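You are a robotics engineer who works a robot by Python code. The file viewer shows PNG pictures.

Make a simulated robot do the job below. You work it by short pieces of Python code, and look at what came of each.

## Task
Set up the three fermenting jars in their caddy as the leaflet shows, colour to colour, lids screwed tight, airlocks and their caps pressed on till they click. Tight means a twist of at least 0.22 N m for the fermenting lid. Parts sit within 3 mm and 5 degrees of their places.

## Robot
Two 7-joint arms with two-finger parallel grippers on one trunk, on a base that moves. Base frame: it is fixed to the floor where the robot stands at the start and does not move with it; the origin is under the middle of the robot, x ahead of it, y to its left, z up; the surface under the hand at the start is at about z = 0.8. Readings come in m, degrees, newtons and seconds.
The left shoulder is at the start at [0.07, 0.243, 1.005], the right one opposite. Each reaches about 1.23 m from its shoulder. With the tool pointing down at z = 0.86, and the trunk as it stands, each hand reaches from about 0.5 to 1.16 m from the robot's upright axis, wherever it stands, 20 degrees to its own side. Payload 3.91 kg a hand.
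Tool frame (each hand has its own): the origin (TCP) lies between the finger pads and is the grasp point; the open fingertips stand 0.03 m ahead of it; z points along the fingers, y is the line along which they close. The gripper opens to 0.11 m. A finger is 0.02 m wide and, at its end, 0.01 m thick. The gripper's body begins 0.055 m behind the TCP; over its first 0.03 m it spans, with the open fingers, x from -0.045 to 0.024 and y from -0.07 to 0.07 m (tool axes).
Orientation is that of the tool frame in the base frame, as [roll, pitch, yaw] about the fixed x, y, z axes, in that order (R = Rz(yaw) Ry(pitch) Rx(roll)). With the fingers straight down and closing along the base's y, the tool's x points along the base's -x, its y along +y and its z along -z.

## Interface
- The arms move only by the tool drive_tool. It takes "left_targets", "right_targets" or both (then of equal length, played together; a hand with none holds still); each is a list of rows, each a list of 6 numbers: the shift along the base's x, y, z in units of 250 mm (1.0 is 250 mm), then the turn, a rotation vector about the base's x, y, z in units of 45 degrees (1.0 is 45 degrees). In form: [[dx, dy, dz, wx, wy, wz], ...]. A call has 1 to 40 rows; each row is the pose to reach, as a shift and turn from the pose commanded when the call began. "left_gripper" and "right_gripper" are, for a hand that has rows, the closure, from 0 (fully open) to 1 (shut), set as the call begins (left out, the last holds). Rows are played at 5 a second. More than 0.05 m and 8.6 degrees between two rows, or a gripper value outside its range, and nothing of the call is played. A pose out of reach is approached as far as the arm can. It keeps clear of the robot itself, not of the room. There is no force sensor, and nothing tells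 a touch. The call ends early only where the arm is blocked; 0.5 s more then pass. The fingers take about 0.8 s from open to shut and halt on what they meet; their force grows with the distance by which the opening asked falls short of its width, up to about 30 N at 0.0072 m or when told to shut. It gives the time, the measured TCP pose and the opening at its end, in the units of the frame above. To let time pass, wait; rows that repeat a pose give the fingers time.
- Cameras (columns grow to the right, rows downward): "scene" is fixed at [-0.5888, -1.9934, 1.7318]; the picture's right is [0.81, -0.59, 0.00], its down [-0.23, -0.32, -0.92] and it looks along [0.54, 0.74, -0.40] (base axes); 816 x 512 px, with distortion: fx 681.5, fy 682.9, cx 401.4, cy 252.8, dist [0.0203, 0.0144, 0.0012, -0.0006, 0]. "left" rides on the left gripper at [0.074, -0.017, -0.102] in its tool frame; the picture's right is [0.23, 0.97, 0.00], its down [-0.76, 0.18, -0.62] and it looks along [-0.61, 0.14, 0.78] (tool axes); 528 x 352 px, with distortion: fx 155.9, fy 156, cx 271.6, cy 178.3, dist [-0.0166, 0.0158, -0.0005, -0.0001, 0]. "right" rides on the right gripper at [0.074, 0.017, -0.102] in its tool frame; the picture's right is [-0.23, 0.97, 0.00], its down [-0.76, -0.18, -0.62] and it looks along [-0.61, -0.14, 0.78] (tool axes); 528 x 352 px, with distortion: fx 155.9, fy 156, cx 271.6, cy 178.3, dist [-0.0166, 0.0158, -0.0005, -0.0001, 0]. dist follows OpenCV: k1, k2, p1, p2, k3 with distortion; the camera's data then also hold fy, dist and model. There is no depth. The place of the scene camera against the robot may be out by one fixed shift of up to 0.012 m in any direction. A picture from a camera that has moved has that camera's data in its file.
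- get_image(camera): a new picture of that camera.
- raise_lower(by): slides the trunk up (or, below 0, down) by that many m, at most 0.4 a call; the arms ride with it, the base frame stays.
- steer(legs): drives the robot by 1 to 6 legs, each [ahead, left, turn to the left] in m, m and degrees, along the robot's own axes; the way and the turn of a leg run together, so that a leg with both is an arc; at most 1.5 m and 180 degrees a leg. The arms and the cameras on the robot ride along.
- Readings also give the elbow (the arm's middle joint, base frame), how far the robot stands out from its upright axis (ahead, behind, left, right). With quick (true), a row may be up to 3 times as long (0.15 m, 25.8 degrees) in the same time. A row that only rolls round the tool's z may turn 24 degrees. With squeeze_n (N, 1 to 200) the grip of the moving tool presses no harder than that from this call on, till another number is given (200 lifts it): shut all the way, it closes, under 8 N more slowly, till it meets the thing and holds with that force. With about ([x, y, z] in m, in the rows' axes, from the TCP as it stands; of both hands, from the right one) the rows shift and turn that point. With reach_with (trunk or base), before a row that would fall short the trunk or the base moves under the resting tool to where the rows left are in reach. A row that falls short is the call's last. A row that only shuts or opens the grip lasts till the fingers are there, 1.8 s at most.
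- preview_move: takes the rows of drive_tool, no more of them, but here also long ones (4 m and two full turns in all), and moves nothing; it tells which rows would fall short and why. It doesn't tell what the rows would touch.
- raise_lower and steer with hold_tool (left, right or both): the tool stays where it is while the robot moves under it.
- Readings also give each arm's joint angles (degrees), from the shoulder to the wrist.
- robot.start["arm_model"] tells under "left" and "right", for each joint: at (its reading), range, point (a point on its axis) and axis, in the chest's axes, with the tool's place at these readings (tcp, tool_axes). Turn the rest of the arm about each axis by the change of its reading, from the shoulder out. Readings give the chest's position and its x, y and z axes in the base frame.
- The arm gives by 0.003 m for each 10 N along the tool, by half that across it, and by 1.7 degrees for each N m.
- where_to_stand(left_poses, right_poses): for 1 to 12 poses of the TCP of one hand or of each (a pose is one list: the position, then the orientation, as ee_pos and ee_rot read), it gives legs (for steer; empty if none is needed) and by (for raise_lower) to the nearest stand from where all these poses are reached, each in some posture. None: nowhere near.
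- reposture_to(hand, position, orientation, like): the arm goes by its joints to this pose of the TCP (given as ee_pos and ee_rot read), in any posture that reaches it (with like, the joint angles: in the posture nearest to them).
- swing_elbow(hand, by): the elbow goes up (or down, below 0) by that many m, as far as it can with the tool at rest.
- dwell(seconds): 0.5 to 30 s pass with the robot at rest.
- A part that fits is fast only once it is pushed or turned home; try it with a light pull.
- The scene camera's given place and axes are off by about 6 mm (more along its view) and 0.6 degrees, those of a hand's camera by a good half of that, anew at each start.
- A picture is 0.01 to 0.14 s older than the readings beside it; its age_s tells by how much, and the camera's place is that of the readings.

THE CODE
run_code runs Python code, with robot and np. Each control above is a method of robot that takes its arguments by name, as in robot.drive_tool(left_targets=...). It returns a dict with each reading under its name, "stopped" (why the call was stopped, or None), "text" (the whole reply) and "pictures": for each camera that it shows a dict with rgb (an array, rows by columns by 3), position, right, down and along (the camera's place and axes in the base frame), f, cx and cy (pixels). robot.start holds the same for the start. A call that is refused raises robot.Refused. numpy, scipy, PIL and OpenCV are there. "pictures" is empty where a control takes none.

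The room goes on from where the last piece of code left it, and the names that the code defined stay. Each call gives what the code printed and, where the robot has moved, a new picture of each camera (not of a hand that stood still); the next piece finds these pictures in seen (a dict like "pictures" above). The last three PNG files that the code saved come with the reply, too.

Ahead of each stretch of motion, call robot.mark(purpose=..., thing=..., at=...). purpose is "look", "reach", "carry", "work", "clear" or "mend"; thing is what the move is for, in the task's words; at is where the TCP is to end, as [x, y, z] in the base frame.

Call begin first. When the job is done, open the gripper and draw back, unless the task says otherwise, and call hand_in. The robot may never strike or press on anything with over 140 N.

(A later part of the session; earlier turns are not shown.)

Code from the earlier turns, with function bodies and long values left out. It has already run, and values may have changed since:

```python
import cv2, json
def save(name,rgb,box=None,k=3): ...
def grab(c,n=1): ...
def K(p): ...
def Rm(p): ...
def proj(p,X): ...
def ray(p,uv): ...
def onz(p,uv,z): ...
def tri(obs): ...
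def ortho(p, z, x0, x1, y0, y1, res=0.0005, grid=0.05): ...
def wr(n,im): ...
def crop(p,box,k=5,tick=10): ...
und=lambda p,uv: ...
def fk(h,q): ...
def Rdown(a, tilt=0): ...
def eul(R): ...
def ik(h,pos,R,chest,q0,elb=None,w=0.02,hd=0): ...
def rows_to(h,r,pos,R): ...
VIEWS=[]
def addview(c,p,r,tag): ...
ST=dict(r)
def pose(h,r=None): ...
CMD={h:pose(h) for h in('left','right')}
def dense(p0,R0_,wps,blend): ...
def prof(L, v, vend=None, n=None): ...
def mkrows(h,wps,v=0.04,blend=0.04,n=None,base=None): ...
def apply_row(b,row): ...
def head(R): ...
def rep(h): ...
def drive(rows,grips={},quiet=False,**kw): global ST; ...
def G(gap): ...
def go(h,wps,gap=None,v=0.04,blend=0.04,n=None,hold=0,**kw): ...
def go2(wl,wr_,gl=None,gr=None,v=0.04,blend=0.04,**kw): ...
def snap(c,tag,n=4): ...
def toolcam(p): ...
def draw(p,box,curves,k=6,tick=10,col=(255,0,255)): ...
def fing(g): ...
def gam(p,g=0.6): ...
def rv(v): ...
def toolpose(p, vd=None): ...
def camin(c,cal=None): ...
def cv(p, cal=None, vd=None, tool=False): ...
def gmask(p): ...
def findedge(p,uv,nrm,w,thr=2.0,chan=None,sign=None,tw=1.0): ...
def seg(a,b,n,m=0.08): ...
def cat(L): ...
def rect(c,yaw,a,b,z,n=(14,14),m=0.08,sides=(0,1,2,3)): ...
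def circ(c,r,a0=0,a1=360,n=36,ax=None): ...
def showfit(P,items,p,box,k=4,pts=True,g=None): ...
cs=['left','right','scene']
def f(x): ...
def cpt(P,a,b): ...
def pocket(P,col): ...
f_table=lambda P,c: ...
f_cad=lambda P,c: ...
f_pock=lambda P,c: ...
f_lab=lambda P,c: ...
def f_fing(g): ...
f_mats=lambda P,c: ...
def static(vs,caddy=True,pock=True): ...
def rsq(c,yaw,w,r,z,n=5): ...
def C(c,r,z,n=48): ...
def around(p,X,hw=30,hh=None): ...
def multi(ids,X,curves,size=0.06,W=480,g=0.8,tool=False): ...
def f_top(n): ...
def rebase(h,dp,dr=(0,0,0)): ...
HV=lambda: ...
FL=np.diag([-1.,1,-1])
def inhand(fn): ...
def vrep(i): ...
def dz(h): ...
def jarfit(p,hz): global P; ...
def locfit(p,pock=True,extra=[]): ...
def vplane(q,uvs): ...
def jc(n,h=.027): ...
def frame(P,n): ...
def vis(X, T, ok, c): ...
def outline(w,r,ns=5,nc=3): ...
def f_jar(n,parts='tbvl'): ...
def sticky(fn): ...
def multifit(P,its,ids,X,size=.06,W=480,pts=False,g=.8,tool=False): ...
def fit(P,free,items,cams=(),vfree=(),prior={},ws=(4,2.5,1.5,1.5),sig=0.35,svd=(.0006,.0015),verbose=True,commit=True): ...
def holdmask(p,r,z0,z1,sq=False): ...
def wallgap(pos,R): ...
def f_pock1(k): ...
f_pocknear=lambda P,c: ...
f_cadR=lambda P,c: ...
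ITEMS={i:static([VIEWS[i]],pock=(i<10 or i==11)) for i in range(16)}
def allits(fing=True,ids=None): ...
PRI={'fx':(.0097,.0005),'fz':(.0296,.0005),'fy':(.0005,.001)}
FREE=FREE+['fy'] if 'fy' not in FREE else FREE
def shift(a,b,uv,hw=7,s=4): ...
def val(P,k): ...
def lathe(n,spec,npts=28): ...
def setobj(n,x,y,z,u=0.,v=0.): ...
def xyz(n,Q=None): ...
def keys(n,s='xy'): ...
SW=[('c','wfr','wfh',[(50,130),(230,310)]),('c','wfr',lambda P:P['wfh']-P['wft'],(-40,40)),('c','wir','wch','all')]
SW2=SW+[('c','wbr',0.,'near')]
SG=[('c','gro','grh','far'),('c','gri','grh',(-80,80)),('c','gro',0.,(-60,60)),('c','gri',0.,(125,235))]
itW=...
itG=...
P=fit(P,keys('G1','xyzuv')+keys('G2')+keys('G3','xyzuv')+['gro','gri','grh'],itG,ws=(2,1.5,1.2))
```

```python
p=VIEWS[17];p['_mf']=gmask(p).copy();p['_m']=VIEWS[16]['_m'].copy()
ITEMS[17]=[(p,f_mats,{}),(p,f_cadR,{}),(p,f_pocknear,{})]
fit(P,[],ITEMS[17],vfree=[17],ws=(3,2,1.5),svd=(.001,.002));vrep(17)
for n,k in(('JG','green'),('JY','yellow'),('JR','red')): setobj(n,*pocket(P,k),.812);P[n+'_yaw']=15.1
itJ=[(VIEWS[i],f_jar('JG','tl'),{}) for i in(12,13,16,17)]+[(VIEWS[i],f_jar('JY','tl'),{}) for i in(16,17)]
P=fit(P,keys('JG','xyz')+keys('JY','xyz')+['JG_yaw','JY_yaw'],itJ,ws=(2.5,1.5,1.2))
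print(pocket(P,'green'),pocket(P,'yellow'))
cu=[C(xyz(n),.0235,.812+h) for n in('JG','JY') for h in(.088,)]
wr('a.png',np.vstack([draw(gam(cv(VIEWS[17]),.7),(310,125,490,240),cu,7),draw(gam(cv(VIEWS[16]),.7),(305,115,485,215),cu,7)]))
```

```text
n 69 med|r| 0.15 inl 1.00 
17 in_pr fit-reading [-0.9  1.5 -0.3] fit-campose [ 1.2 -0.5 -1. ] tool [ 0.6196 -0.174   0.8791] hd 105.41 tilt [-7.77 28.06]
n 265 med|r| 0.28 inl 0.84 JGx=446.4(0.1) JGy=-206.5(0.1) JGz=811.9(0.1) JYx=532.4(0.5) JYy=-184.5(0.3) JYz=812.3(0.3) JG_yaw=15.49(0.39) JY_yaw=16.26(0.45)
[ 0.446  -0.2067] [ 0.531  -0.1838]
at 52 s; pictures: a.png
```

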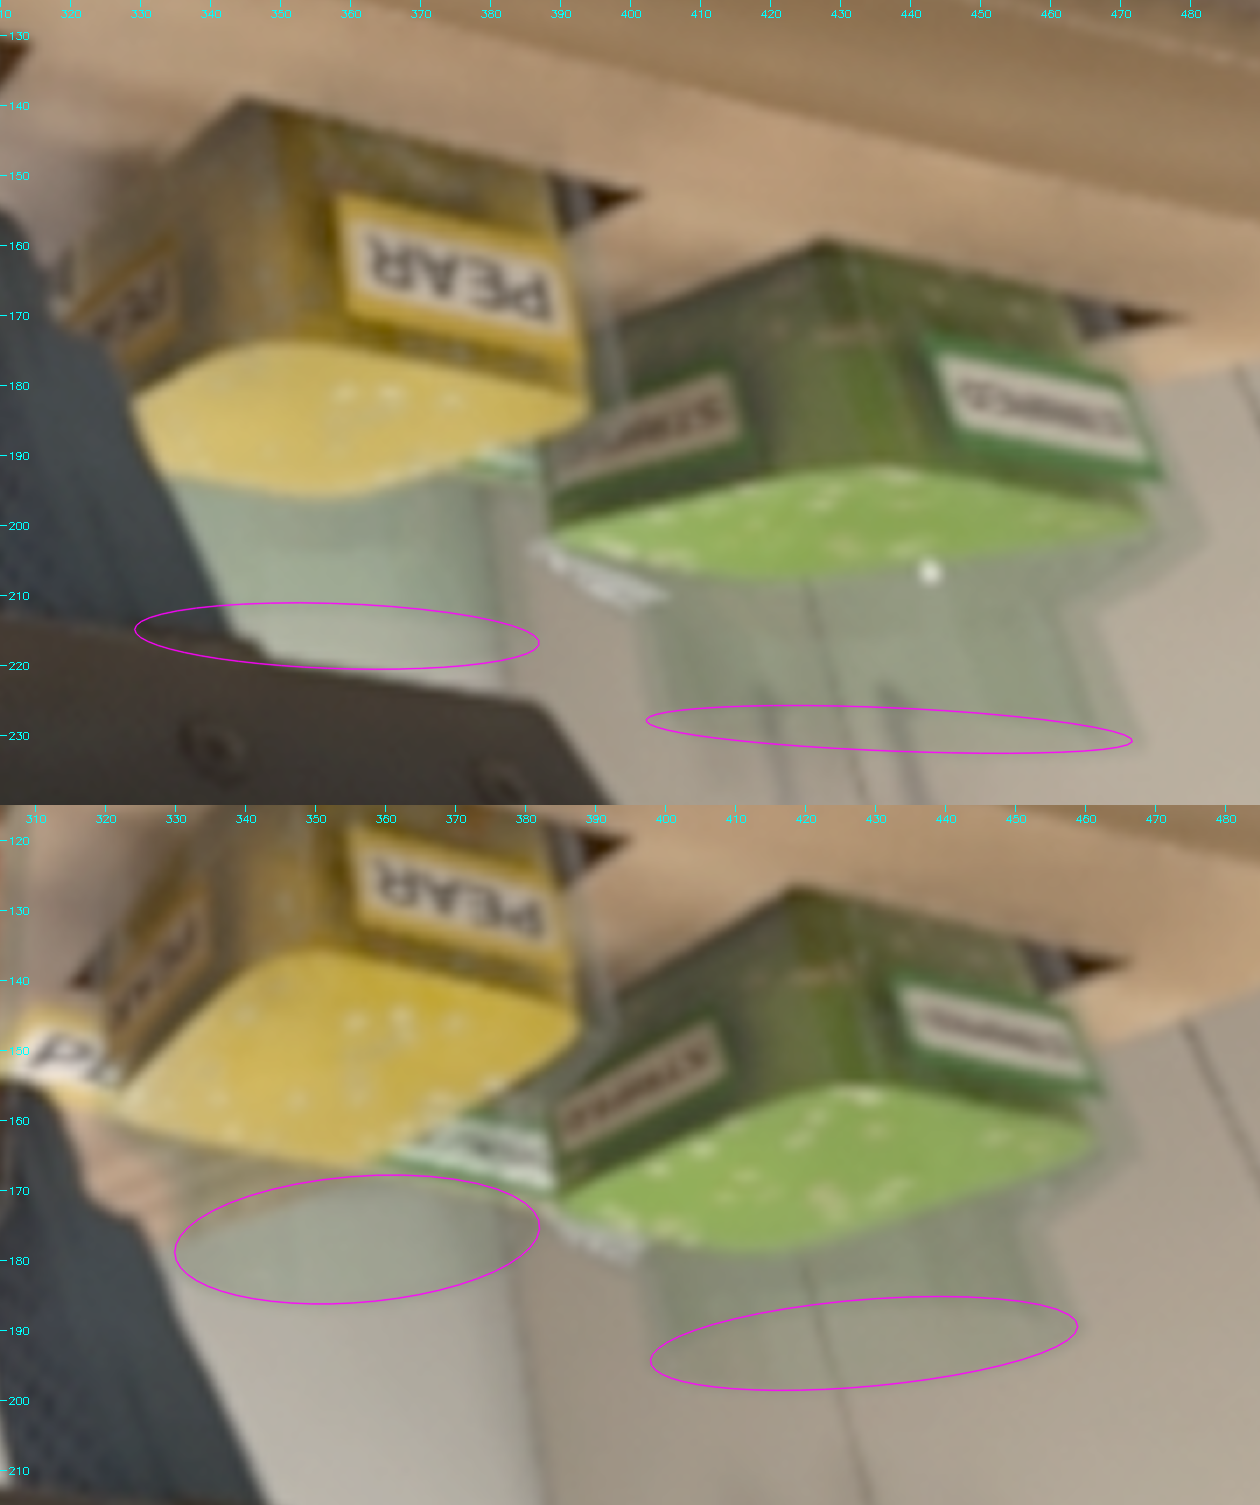

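```python
c0,Rc=CMD['left']
robot.mark(purpose='clear',thing='red fermenting jar',at=list(c0+[0,0,.08]))
go('left',[(c0+[0,0,.004],None)],gap=0.070,n=2,quiet=True)
robot.mark(purpose='reach',thing='basket insert',at=[P['W1x'],P['W1y'],P['zm']+.0435])
go('left',[(c0+[0.003,-.012,.085],Rdown(105,22)),([.61,.03,.975],Rdown(100,0)),([P['W1x'],P['W1y'],.93],Rdown(100)),([P['W1x'],P['W1y'],.885],None)],blend=0.04)
p=snap('left','pre_W1');ITEMS[p['id']]=static([p],caddy=False);locfit(p,extra=[(p,lathe('G2',SG),{})])
itW+=[(p,lathe('W1',SW2),{})]
P=fit(P,keys('W1')+['wfr','wfh','wir','wch','wbr'],itW,ws=(2,1.5,1.2))
wr('a.png',multifit(P,itW,[p['id']],xyz('W1')+[0,0,.015],.06,800))
```

```text
left t 57.6 p [0.6048 0.1723 0.8856] hd 99.80 zax [-0.0055  0.0008] gap 0.0697 | meas-cmd mm [ 0.9 -1.6  0.6] deg [ 0.05  0.31 -0.2 ] | q [  99.   76. -109.  100.  -90.   80.  -56.] el [0.13 0.34 1.17] 
n 79 med|r| 0.12 inl 0.99 
18 pre_W1 fit-reading [ 0.4  0.6 -0. ] fit-campose [ 0.2 -0.9 -0.9] tool [0.6052 0.1729 0.8856] hd 99.80 tilt [-0.18  0.12]
n 746 med|r| 0.24 inl 0.83 W1x=603.8(0.1) W1y=173.9(0.1) wfr=24.2(0.1) wfh=17.8(0.2) wir=14.5(0.1) wch=22.5(0.1) wbr=19.3(0.2)
at 58 s; pictures: scene, left, a.png
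```

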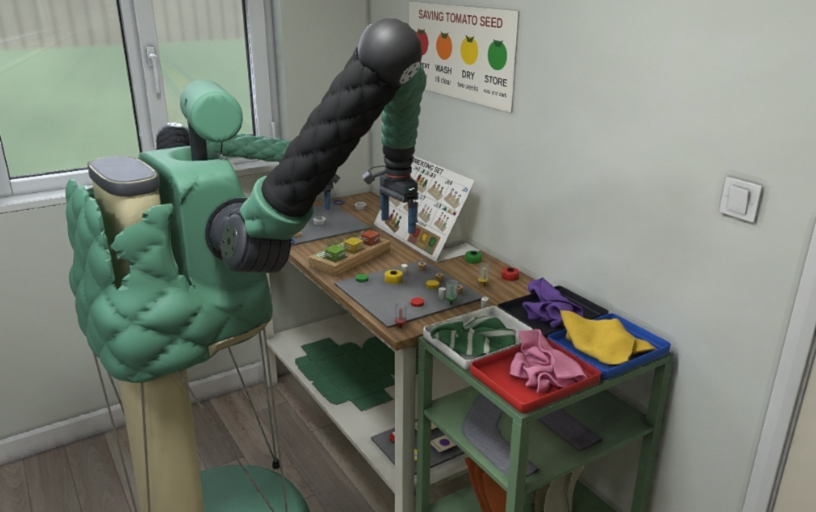

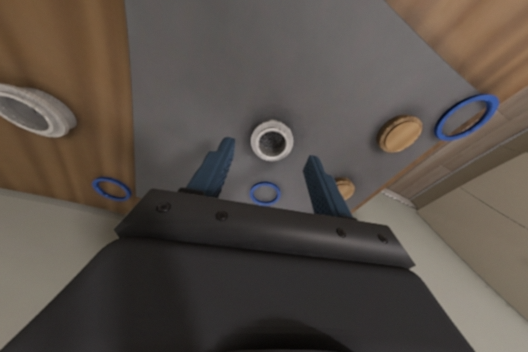

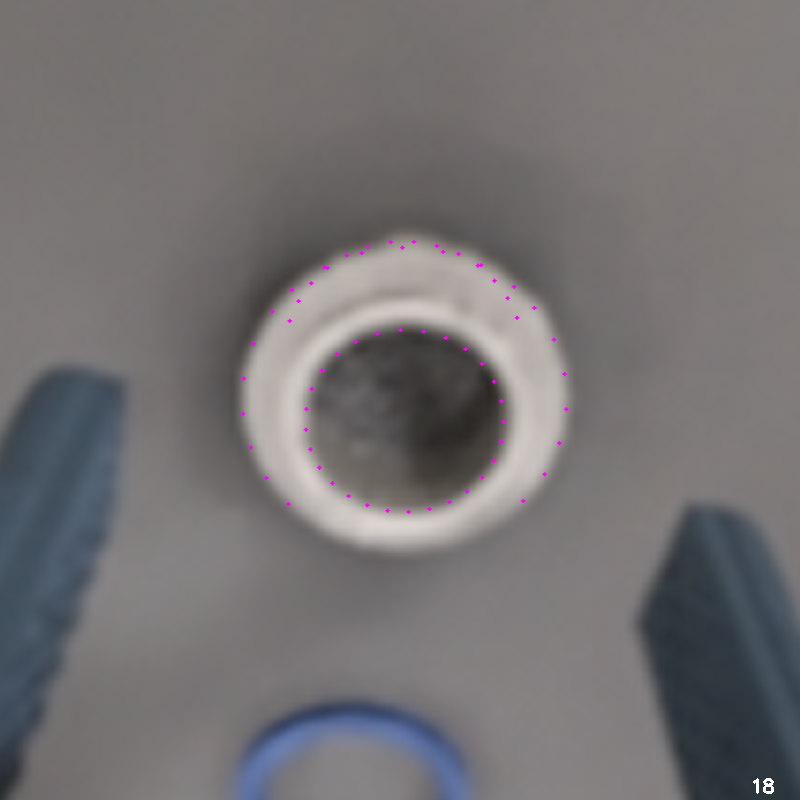

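```python
def bias(h,p): return toolpose(p)[0]-CMD[h][0]
def close(h,f): return go(h,[(CMD[h][0],None)],gap=0.0,n=1,squeeze_n=f)
b=bias('left',p);print(b)
go('left',[(xyz('W1')+[0,0,.043]-b,None)],v=0.02)
close('left',10)
robot.mark(purpose='carry',thing='basket insert',at=[P['JGx'],P['JGy'],0.931])
c0=CMD['left'][0];J=xyz('JG')[:2]
go('left',[(c0+[0,0,.06],None),([J[0]-.01,J[1]+.12,.975],Rdown(105)),([*J,.975],None),([*J,.955],None)],blend=0.04)
p=snap('left','pre_WG');holdmask(p,.025,-.044,-.02)
setobj('h',0,0,-.043)
def heldfit(p,spec,z,sz=.0005,free='xyzuv',ws=(2.5,1.5,1.2),sy=.002,suv=.003):
    global P
    setobj('h',0,0,z);it=[(p,inhand(lathe('h',spec)),{'tool':True})]
    P=fit(P,keys('h',free),it,ws=ws,prior={'hz':(z,sz),'hy':(0,sy),'hu':(0,suv),'hv':(0,suv)});return it
ith=heldfit(p,SW,-.043,.001)
wr('a.png',showfit(P,ith+static([p],pock=False),p,(130,0,440,230),5,False))
```

```text
[ 0.0013 -0.0011  0.0006]
left t 59.4 p [0.6025 0.1763 0.8497] hd 99.80 zax [-0.0052 -0.0009] gap 0.0697 | meas-cmd mm [-0.1  1.3  0. ] deg [-0.05  0.3  -0.2 ] | q [  96.   76. -110.  100.  -91.   76.  -56.] el [0.14 0.34 1.16] 
left t 61.7 p [0.6035 0.1753 0.8506] hd 99.90 zax [-0.0069 -0.0012] gap 0.0467 | meas-cmd mm [0.9 0.3 0.9] deg [-0.07  0.39 -0.1 ] | q [  96.   75. -110.  100.  -91.   76.  -56.] el [0.14 0.33 1.17] 
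left t 65.1 p [ 0.4451 -0.2066  0.9553] hd 104.90 zax [0.0012 0.0021] gap 0.0465 | meas-cmd mm [-1.3 -0.1  0.3] deg [ 0.12 -0.07 -0.1 ] | q [ 103.   58. -106.  135.  -88.   82.    1.] el [0.28 0.26 1.22] 
n 39 med|r| 0.57 inl 0.59 hx=-0.2(0.8) hy=0.5(0.5) hz=-42.1(0.8) hu=-1.6(1.3)deg hv=-0.4(1.4)deg
at 65 s; pictures: scene, left, a.png
```

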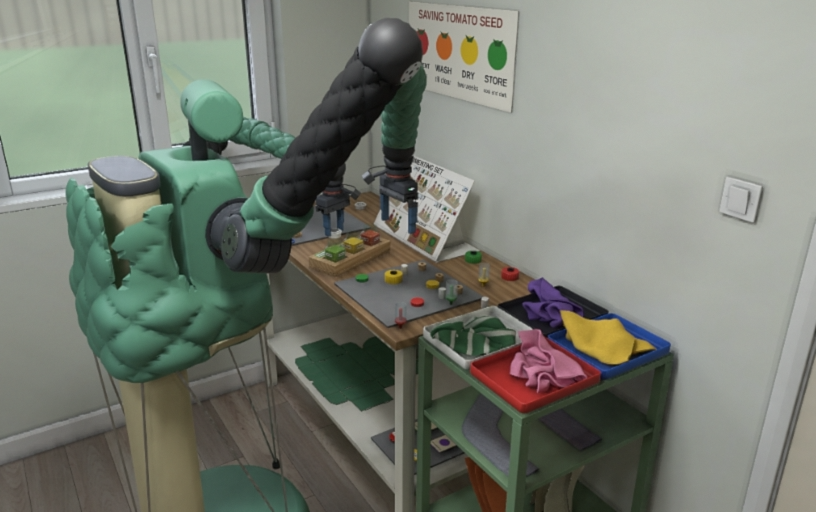

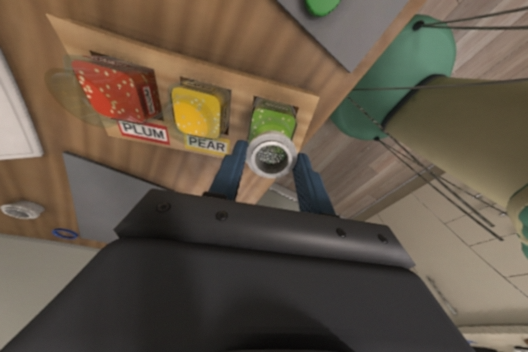

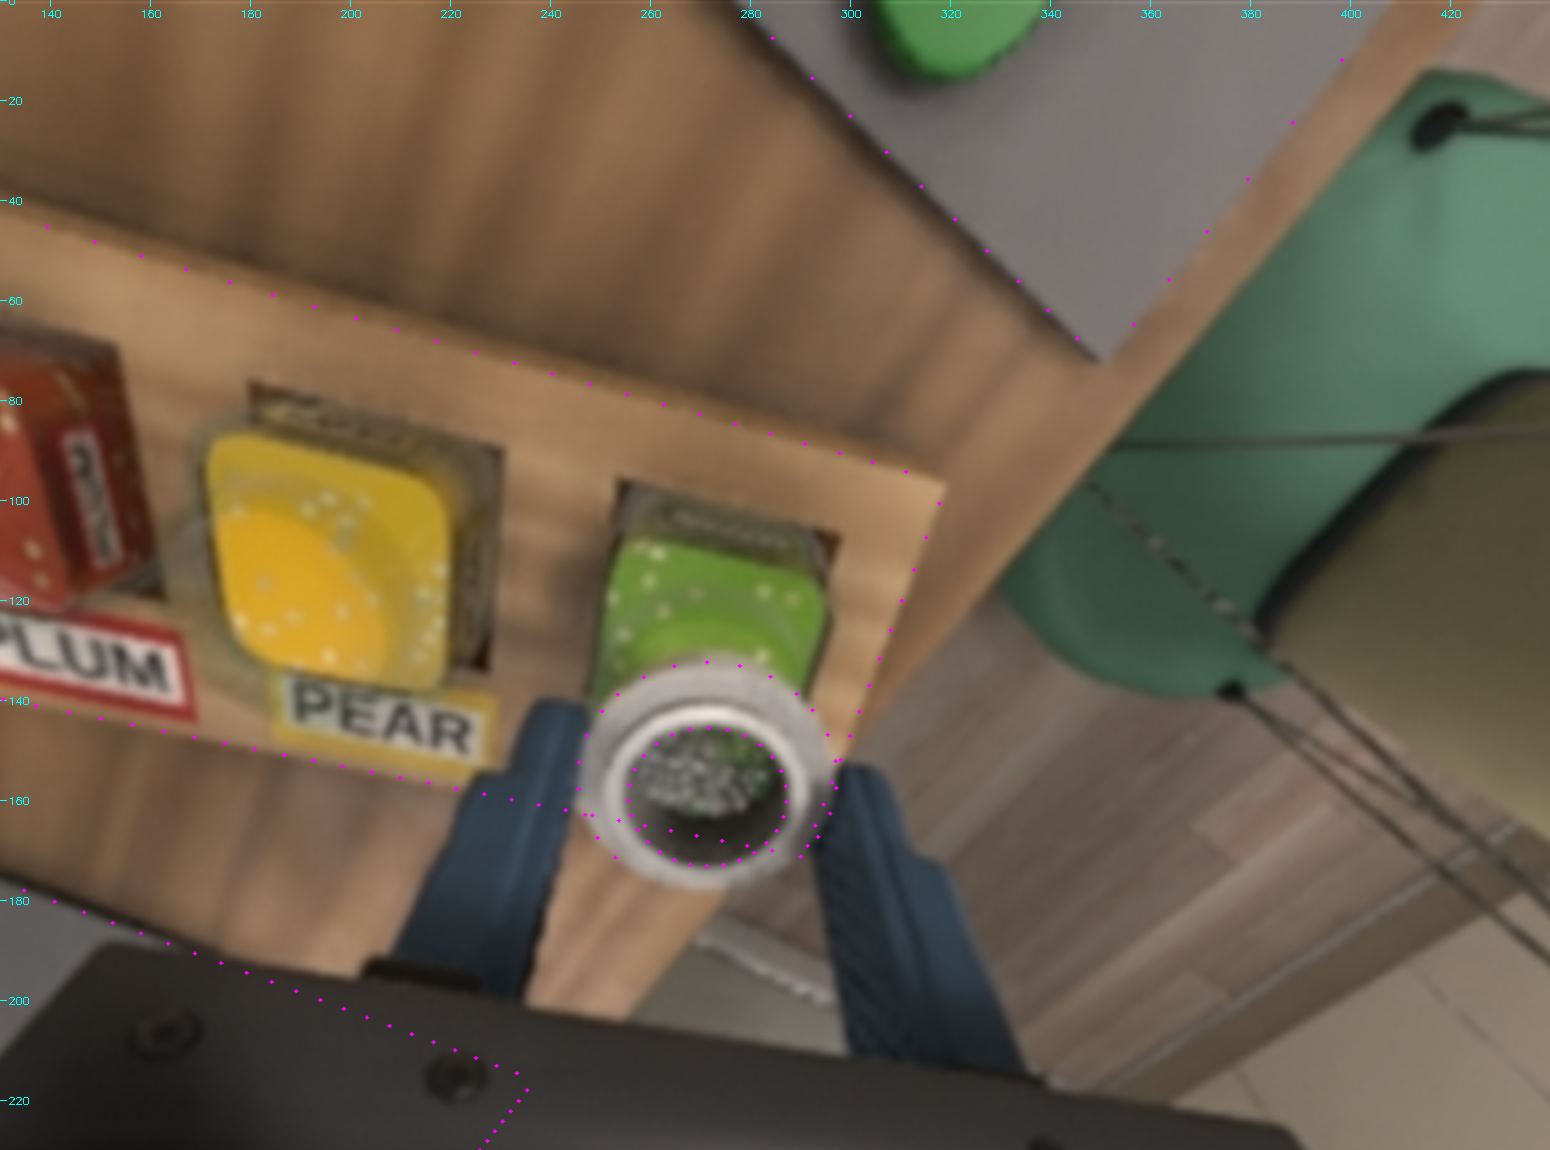

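```python
GAMMA=2.2
def findedge(p,uv,nrm,w,thr=2.0,chan=None,sign=None,tw=1.0):
    if p.get('_g')!=GAMMA:
        p['_l']=cv2.GaussianBlur((p['rgb'].astype(np.float32)/255)**GAMMA,(0,0),0.5);p['_g']=GAMMA
    img=p['_l']
    ts=np.arange(-w-1.25,w+1.26,.25);tg=np.c_[-nrm[:,1],nrm[:,0]];pr=0
    for o in(-tw,0,tw):
        xy=(uv[:,None]+o*tg[:,None]+ts[None,:,None]*nrm[:,None]).astype(np.float32)
        pr=pr+cv2.remap(img,xy[...,0],xy[...,1],cv2.INTER_CUBIC,borderMode=cv2.BORDER_REPLICATE).reshape(len(uv),len(ts),-1)/3
    m=np.maximum(pr.mean(1,keepdims=True),2e-3);pr=pr*(255/GAMMA*m**(1/GAMMA-1))
    if chan is not None: pr=chan(pr)[...,None]
    d=pr[:,4:]-pr[:,:-4];t2=ts[2:-2]
    g=np.linalg.norm(d,axis=2) if sign is None else np.maximum(0,d.sum(2)*sign)
    pk=np.zeros_like(g);pk[:,1:-1]=(g[:,1:-1]>=g[:,:-2])&(g[:,1:-1]>=g[:,2:])
    sc=g*pk*np.exp(-.5*(t2/(w*.8))**2);i=np.clip(sc.argmax(1),1,len(t2)-2);k=np.arange(len(uv))
    a,b,c=g[k,i-1],g[k,i],g[k,i+1];off=np.clip(.5*(a-c)/np.minimum(a-2*b+c,-1e-6),-1,1)*.25
    return uv+(t2[i]+off)[:,None]*nrm,(b>thr)&(sc.max(1)>0),b
ITEMS[19]=static([p],pock=False)+[(p,f_pocknear,{})]
for GAMMA in(1.0,2.2):
    print('gamma',GAMMA)
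    Pa=fit(P,FREE,allits(),cams=cs,vfree=HV(),prior=PRI,ws=(1.5,1.5),commit=False)
    Pb=fit(P,keys('W1')+['wfr','wfh','wir','wch','wbr'],[it for it in itW if it[0]['id'] in(3,6,7,8,18)],ws=(1.5,1.2))
```

```text
gamma 1.0
n 3331 med|r| 0.13 inl 0.93 zm=807.3(0.5) t_yaw=-4.01(0.05) ma=338.5(0.3) mb=329.1(0.3) ma2=338.8(0.4) mb2=329.3(0.4) mLx=585.5(0.3) mLy=203.3(0.3) mRx=536.5(0.4) mRy=-484.5(0.3) cx=527.8(0.2) cy=-172.2(0.2) c_yaw=15.13(0.05) cz=839.8(0.5) ca=280.3(0.3) cb=120.1(0.1) pw=60.1(0.1) pp=88.1(0.1) po=-12.0(0.1) fx=9.7(0.1) fz=29.5(0.5) fy=0.9(0.1)
 cal left [-0.7  0.1 -0.8] [-0.15 -0.42  0.19] sd [0.1 0.3 0.5] [0.04 0.04 0.03]
 cal right [4.1 0.9 7. ] [ 0.5  -0.05 -0.08] sd [0.2 0.4 0.5] [0.09 0.07 0.06]
 cal scene [ 1.   0.3 -1.8] [-0.29 -0.06  0.18] sd [2.6 2.1 3.2] [0.05 0.07 0.05]
n 472 med|r| 0.24 inl 0.83 W1x=603.9(0.1) W1y=173.8(0.1) wfr=24.2(0.1) wfh=17.8(0.2) wir=14.6(0.1) wch=22.5(0.1) wbr=19.1(0.2)
gamma 2.2
n 3329 med|r| 0.11 inl 0.92 zm=807.5(0.5) t_yaw=-4.04(0.05) ma=337.8(0.3) mb=328.0(0.3) ma2=338.2(0.4) mb2=328.6(0.4) mLx=585.5(0.3) mLy=203.3(0.3) mRx=536.4(0.4) mRy=-484.4(0.3) cx=527.8(0.2) cy=-172.2(0.2) c_yaw=15.12(0.05) cz=839.9(0.5) ca=279.7(0.3) cb=119.7(0.1) pw=60.8(0.1) pp=88.0(0.1) po=-11.9(0.1) fx=9.8(0.1) fz=29.4(0.5) fy=0.6(0.1)
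 cal left [-0.7  0.2 -0.7] [-0.14 -0.42  0.18] sd [0.1 0.3 0.5] [0.04 0.04 0.03]
 cal right [4.  0.9 7.2] [ 0.48 -0.06 -0.12] sd [0.2 0.4 0.5] [0.09 0.07 0.06]
 cal scene [ 0.9  0.5 -2.9] [-0.3  -0.07  0.17] sd [2.6 2.1 3.3] [0.05 0.07 0.05]
n 473 med|r| 0.21 inl 0.87 W1x=603.8(0.1) W1y=173.7(0.1) wfr=23.8(0.1) wfh=17.9(0.2) wir=15.1(0.1) wch=22.4(0.1) wbr=18.9(0.2)
at 65 s; pictures: none, as the robot has not moved
```

```python
GAMMA=2.2
P=fit(P,FREE,allits(),cams=cs,vfree=HV(),prior=PRI,ws=(1.5,),verbose=False)
P=fit(P,keys('W1')+keys('W2')+keys('W3')+['wfr','wfh','wir','wch','wbr'],itW,ws=(1.5,1.2))
itJ+=[(p,f_jar(n,'tl'),{}) for n in('JG','JY','JR')]+[(VIEWS[17],f_jar('JR','tl'),{'nomask':True})][:0]
P=fit(P,keys('JG','xyz')+keys('JY','xyz')+keys('JR','xyz')+['JG_yaw','JY_yaw','JR_yaw','jw','jrr','jlw','jl0','jl1'],itJ,ws=(2.5,1.5,1.2),prior={'JRz':(.812,.002)})
print([pocket(P,k) for k in('green','yellow','red')]);vrep(p['id'])
ith=heldfit(p,SW,-.0432,.0007)
wr('a.png',showfit(P,ith+itJ,p,(30,30,340,200),5,False))
```

```text
n 766 med|r| 0.22 inl 0.82 W1x=603.9(0.1) W1y=173.8(0.1) W2x=837.8(0.3) W2y=244.6(0.4) W3x=545.4(0.1) W3y=396.3(0.3) wfr=23.7(0.1) wfh=18.2(0.2) wir=15.0(0.1) wch=22.7(0.2) wbr=19.0(0.2)
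n 371 med|r| 0.20 inl 0.85 JGx=446.3(0.1) JGy=-206.6(0.1) JGz=812.3(0.1) JYx=531.9(0.2) JYy=-184.1(0.2) JYz=812.3(0.1) JRx=615.6(0.5) JRy=-160.9(0.4) JRz=811.9(0.8) JG_yaw=15.31(0.34) JY_yaw=15.52(0.43) JR_yaw=15.36(0.68) jw=51.2(0.2) jrr=10.1(0.4) jlw=29.7(0.4) jl0=42.0(0.2) jl1=52.1(0.2)
[array([ 0.4459, -0.2067]), array([ 0.5309, -0.1837]), array([ 0.6159, -0.1608])]
19 pre_WG fit-reading [ 0.6 -0.1  0.9] fit-campose [-0.3  0.1 -0.9] tool [ 0.4457 -0.2067  0.9562] hd 105.04 tilt [0.06 0.16]
n 39 med|r| 0.32 inl 0.92 hx=-0.1(0.7) hy=0.3(0.5) hz=-42.4(0.6) hu=-2.2(1.2)deg hv=-0.3(1.3)deg
at 65 s; pictures: a.png
```

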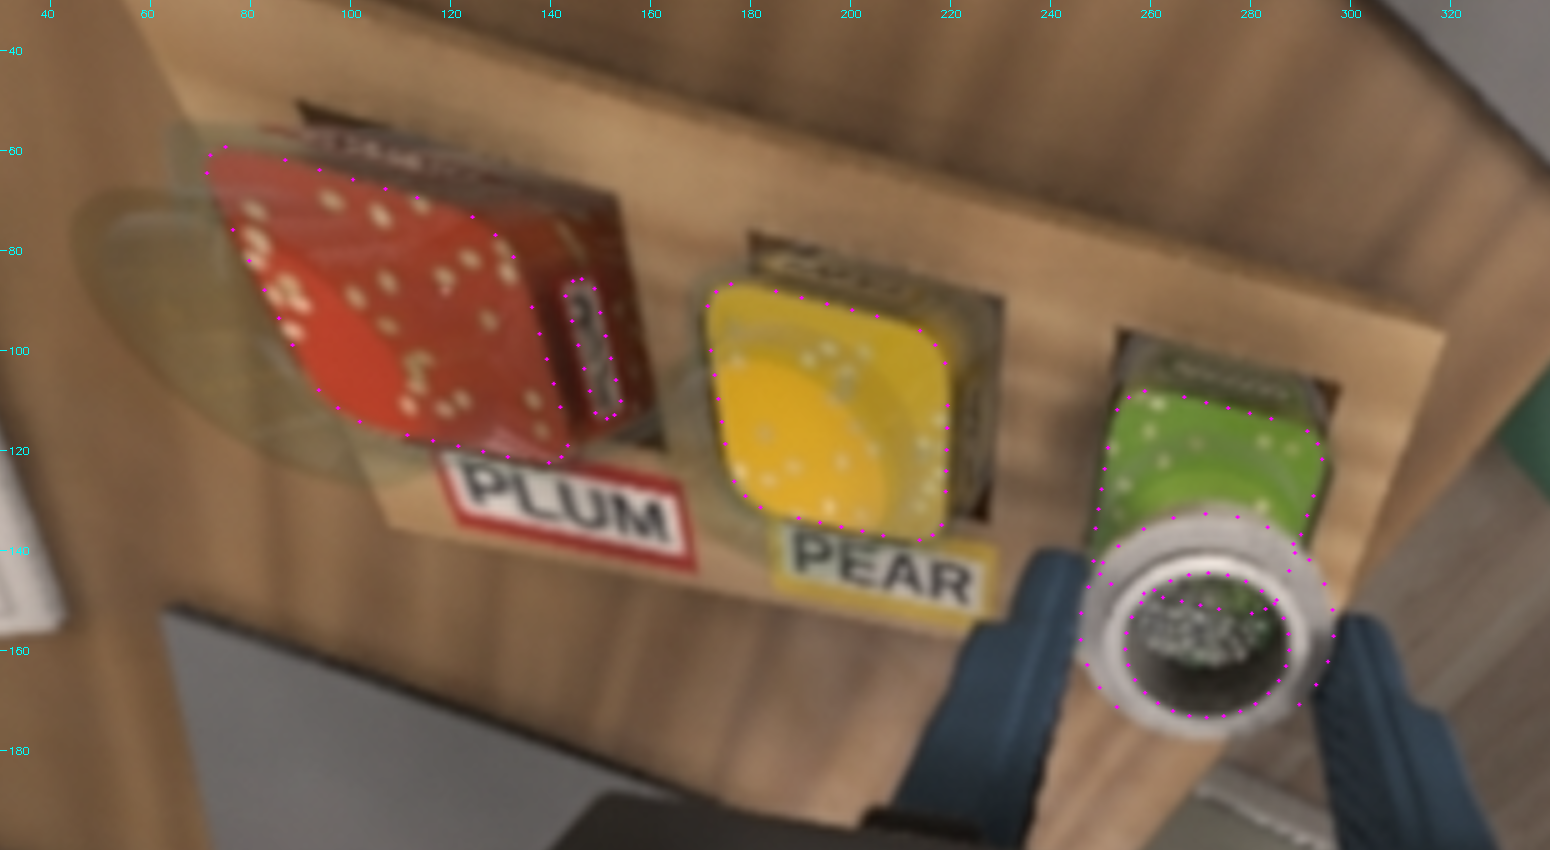

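```python
def heldoff(h,hh):
    # world offset of the held part's axis at its height hh, from the TCP
    o,R=frame(P,'h');v=o+R[:,2]*hh;return CMD[h][1]@(FL@v)
b=bias('left',p);off=heldoff('left',.015)
tg=np.r_[xyz('JG')[:2]-off[:2],.9305]-b;print(b,off,tg-CMD['left'][0])
go('left',[(tg+[0,0,.017],None),(tg,None)],v=0.008)
p=snap('left','in_WG');holdmask(p,.025,-.044,-.02);locfit(p,False)
ith=heldfit(p,SW,-.0432,.0007)
wr('a.png',multifit(P,ith,[p['id']],[0,0,.03],.06,800,tool=True))
```

```text
[-0.0007 -0.0002  0.0012] [-0.0001 -0.0007 -0.0275] [ 0.0007  0.0008 -0.0257]
left t 66.6 p [ 0.4461 -0.2049  0.9298] hd 104.90 zax [0.0017 0.0004] gap 0.0465 | meas-cmd mm [-1.   0.8  0.5] deg [ 0.03 -0.1  -0.1 ] | q [ 101.   58. -106.  135.  -91.   81.    1.] el [0.28 0.26 1.21] 
n 121 med|r| 0.11 inl 0.97 
20 in_WG fit-reading [ 0.6 -0.9  0.5] fit-campose [-0.2 -0.2 -0.5] tool [ 0.4467 -0.2058  0.9303] hd 105.01 tilt [0.07 0.11]
n 39 med|r| 0.34 inl 0.90 hx=0.1(0.7) hy=0.3(0.5) hz=-42.6(0.6) hu=-2.0(1.2)deg hv=-0.2(1.3)deg
at 67 s; pictures: scene, left, a.png
```

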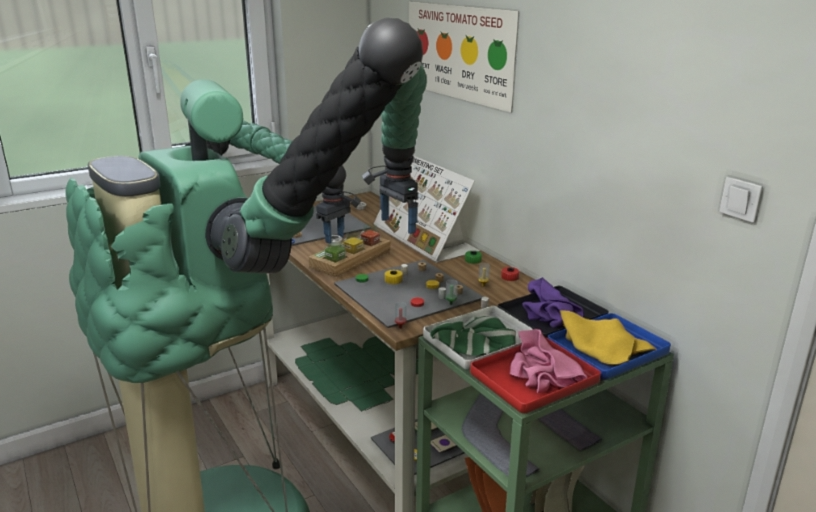

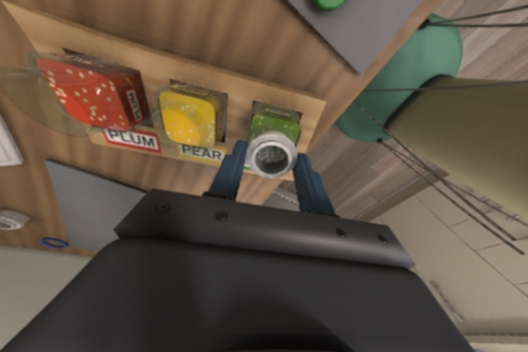

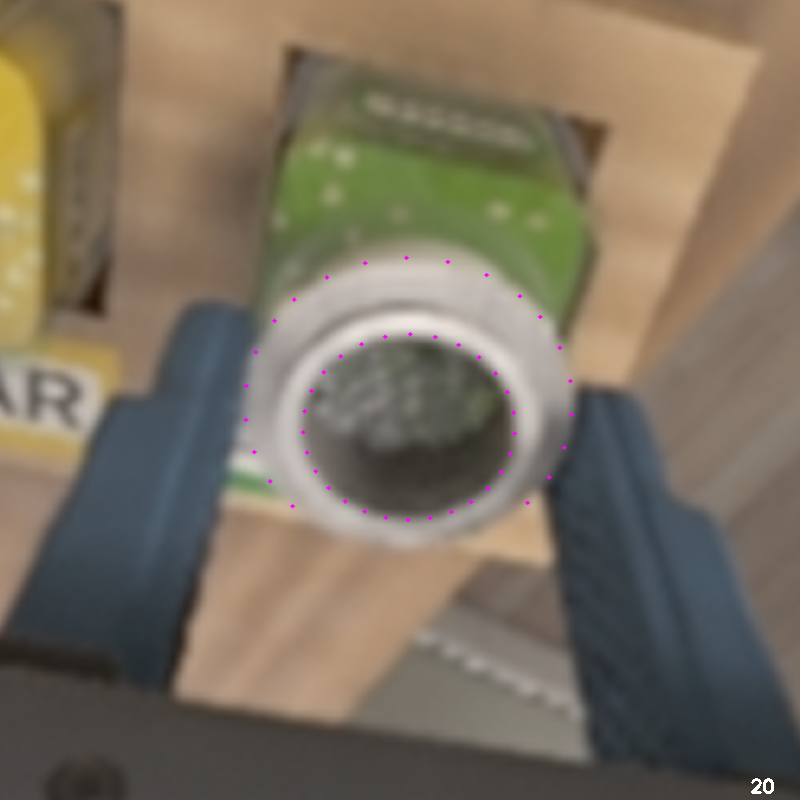

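```python
def opn(h,gap): return go(h,[(CMD[h][0],None)],gap=gap,n=1,quiet=True,squeeze_n=200)
def seatfit(p,n,J,spec,z,free='xyzuv',sz=.003,suv=.003,ws=(3,2,1.5,1.2),opt={}):
    global P
    setobj(n,J[0],J[1],z);it=[(p,lathe(n,spec),opt)]
    P=fit(P,keys(n,free),it,ws=ws,prior={n+'z':(z,sz),n+'u':(0,suv),n+'v':(0,suv),n+'x':(J[0],.003),n+'y':(J[1],.003)});return it
robot.mark(purpose='clear',thing='basket insert',at=list(CMD['left'][0]+[0,0,.04]))
opn('left',.068)
p=snap('left','rel_WG');locfit(p,False)
it=seatfit(p,'WG',xyz('JG'),SW,.884,'xyz')
wr('a.png',multifit(P,it,[p['id']],xyz('WG')+[0,0,.015],.06,700))
```

```text
n 129 med|r| 0.11 inl 0.95 
21 rel_WG fit-reading [ 0.5 -0.8  0.3] fit-campose [ 0.4 -1.  -0.6] tool [ 0.4471 -0.2056  0.9296] hd 105.03 tilt [0.02 0.02]
n 49 med|r| 0.26 inl 0.96 WGx=446.8(0.2) WGy=-207.3(0.3) WGz=887.0(0.7)
at 67 s; pictures: scene, left, a.png
```

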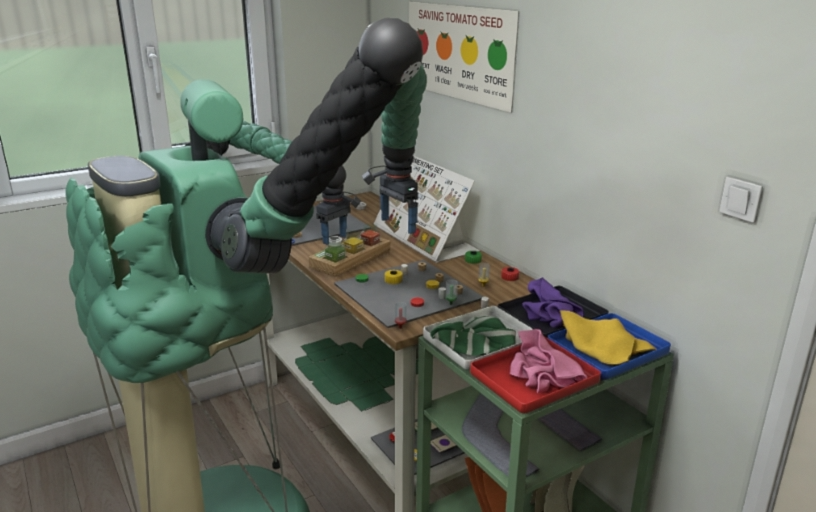

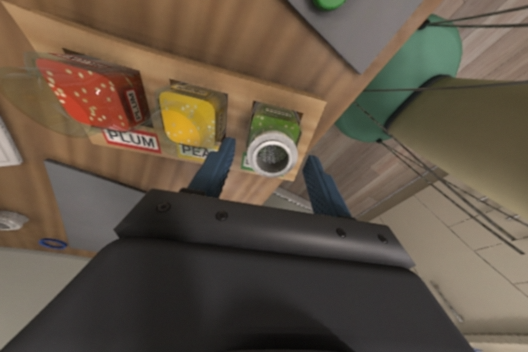

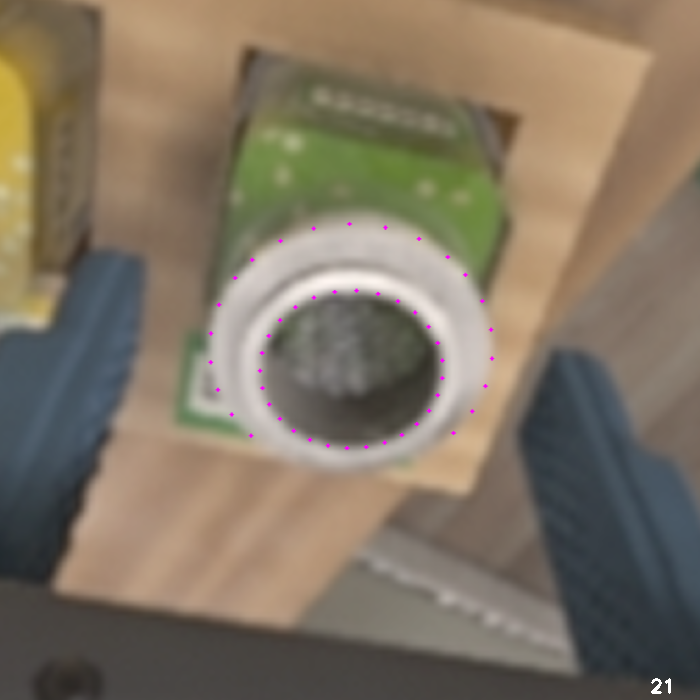

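```python
print(shift(VIEWS[20],VIEWS[21],(271,158),17,4))
c0=CMD['left'][0];W=xyz('W3');W[2]=P['zt']
robot.mark(purpose='reach',thing='basket insert',at=list(W+[0,0,.043]))
print(wallgap(W+[0,0,.043],Rdown(86)))
go('left',[(c0+[0,0,.035],None),([.50,.1,.96],Rdown(95)),(W+[0,-.004,.115],Rdown(86)),(W+[0,-.001,.08],None)],blend=0.035)
print(ST['stands out'])
p=snap('left','pre_W3');ITEMS[p['id']]=static([p],caddy=False);locfit(p,extra=[(p,lathe('G2',SG),{})])
itW+=[(p,lathe('W3',SW),{})]
P=fit(P,keys('W3','xyzuv'),[it for it in itW if it[0]['id'] in(7,8,14,p['id'])],ws=(2,1.5,1.2))
wr('a.png',multifit(P,itW,[p['id']],xyz('W3')+[0,0,.015],.06,700))
```

```text
(np.float64(0.75), np.float64(-0.75), 0.97)
0.02235420485871703
left t 71.9 p [0.5471 0.3953 0.8794] hd 86.00 zax [-0.0017  0.0001] gap 0.0686 | meas-cmd mm [ 1.7 -0.  -0.9] deg [ 0.01  0.1  -0.  ] | q [  99.   86. -108.   86.  -89.   80.  -93.] el [0.05 0.36 1.16] 
[0.705, 0.27, 0.878, 0.617]
n 40 med|r| 0.05 inl 1.00 
22 pre_W3 fit-reading [-0.3 -1.   0.5] fit-campose [-0.8 -0.9 -0.4] tool [0.5468 0.3943 0.8799] hd 86.04 tilt [-0.09  0.03]
n 319 med|r| 0.25 inl 0.84 W3x=546.1(0.2) W3y=395.8(0.3) W3z=799.2(0.2) W3u=-0.3(0.5)deg W3v=1.1(0.5)deg
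at 72 s; pictures: scene, left, a.png
```

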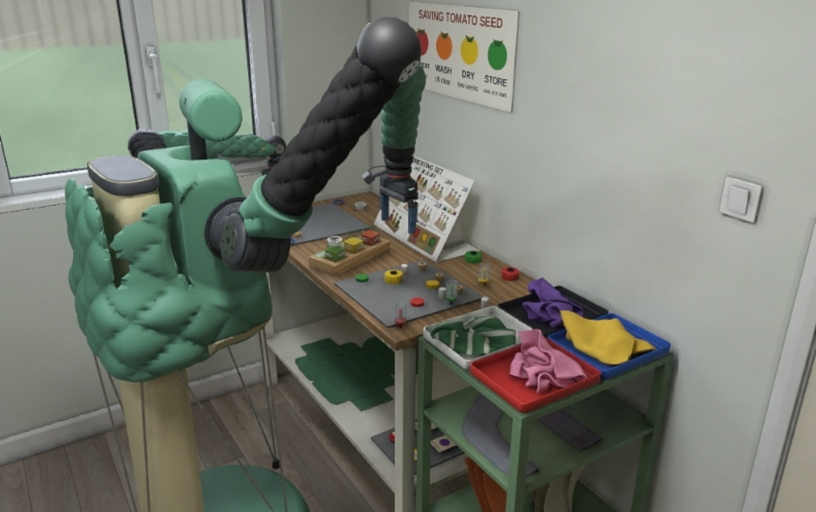

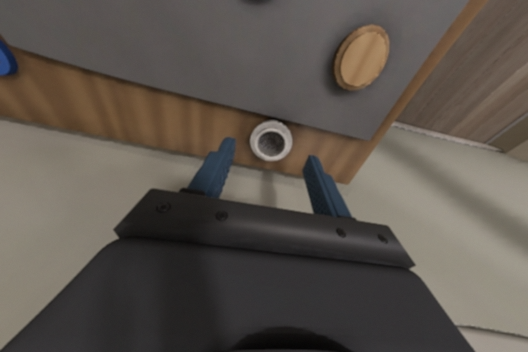

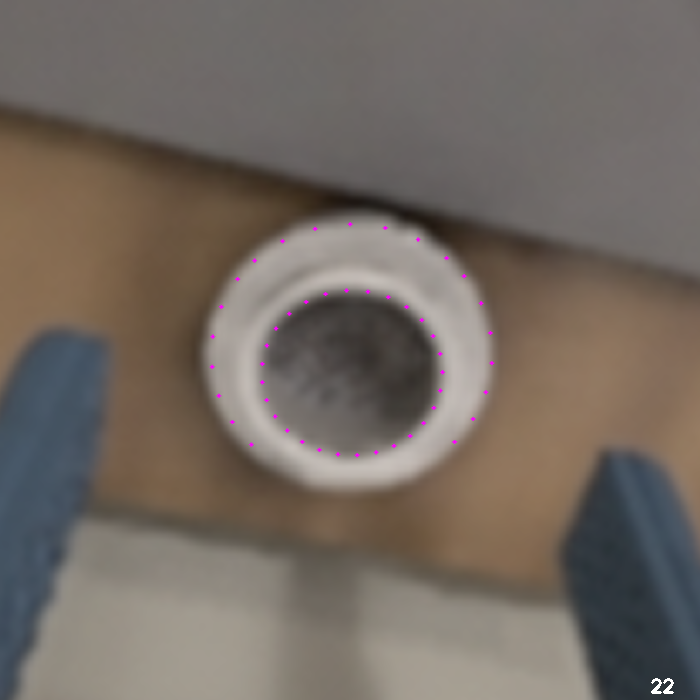

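```python
P['wft']=.003
b=bias('left',p);W=xyz('W3')+[0,.0003,0];W[2]=.7998
go('left',[(W+[0,0,.043]-b,None)],v=0.02)
close('left',10)
robot.mark(purpose='carry',thing='basket insert',at=[P['JYx'],P['JYy'],0.931])
c0=CMD['left'][0];J=xyz('JY')[:2]
go('left',[(c0+[0,-.005,.06],None),([J[0]-.02,J[1]+.14,.975],Rdown(105)),([*J,.975],None),([*J,.955],None)],blend=0.04)
p=snap('left','pre_WY');holdmask(p,.025,-.044,-.02)
ITEMS[p['id']]=static([p],pock=False)+[(p,f_pocknear,{})]
locfit(p,False,[(p,f_pocknear,{})])
ith=heldfit(p,SW,-.043,.0007)
itWG=[(VIEWS[i],lathe('WG',SW),{}) for i in(21,p['id'])]
P=fit(P,keys('WG','xyzuv'),itWG,ws=(3,2,1.5,1.2))
wr('a.png',showfit(P,ith+itWG+ITEMS[p['id']],p,(130,40,440,230),5,False))
```

```text
left t 73.0 p [0.5446 0.3974 0.843 ] hd 86.00 zax [-0.0017  0.0001] gap 0.0686 | meas-cmd mm [-0.2  0.3 -0.1] deg [ 0.01  0.1  -0.  ] | q [  96.   85. -109.   86.  -89.   77.  -94.] el [0.05 0.36 1.15] 
left t 75.1 p [0.5451 0.3973 0.8429] hd 86.10 zax [-0.0036 -0.0015] gap 0.0467 | meas-cmd mm [ 0.3  0.2 -0.2] deg [-0.09  0.21  0.1 ] | q [  95.   85. -108.   86.  -89.   77.  -94.] el [0.05 0.36 1.15] 
left t 80.0 p [ 0.532  -0.1842  0.9547] hd 104.80 zax [-0.003   0.0046] gap 0.0467 | meas-cmd mm [ 0.1 -0.1 -0.3] deg [ 0.26  0.17 -0.2 ] | q [ 103.   56. -106.  124.  -87.   82.   -9.] el [0.29 0.25 1.22] 
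n 122 med|r| 0.11 inl 0.96 
23 pre_WY fit-reading [-0.4 -0.9  0.2] fit-campose [ 0.1 -1.5  0.3] tool [ 0.5316 -0.1851  0.9549] hd 104.79 tilt [-0.26  0.2 ]
n 38 med|r| 0.23 inl 0.97 hx=-0.3(0.6) hy=-0.0(0.5) hz=-42.5(0.6) hu=-1.7(1.1)deg hv=-0.7(1.3)deg
n 91 med|r| 0.15 inl 0.90 WGx=446.0(0.4) WGy=-205.9(0.4) WGz=885.6(0.3) WGu=1.6(0.9)deg WGv=-1.8(1.0)deg
at 80 s; pictures: scene, left, a.png
```

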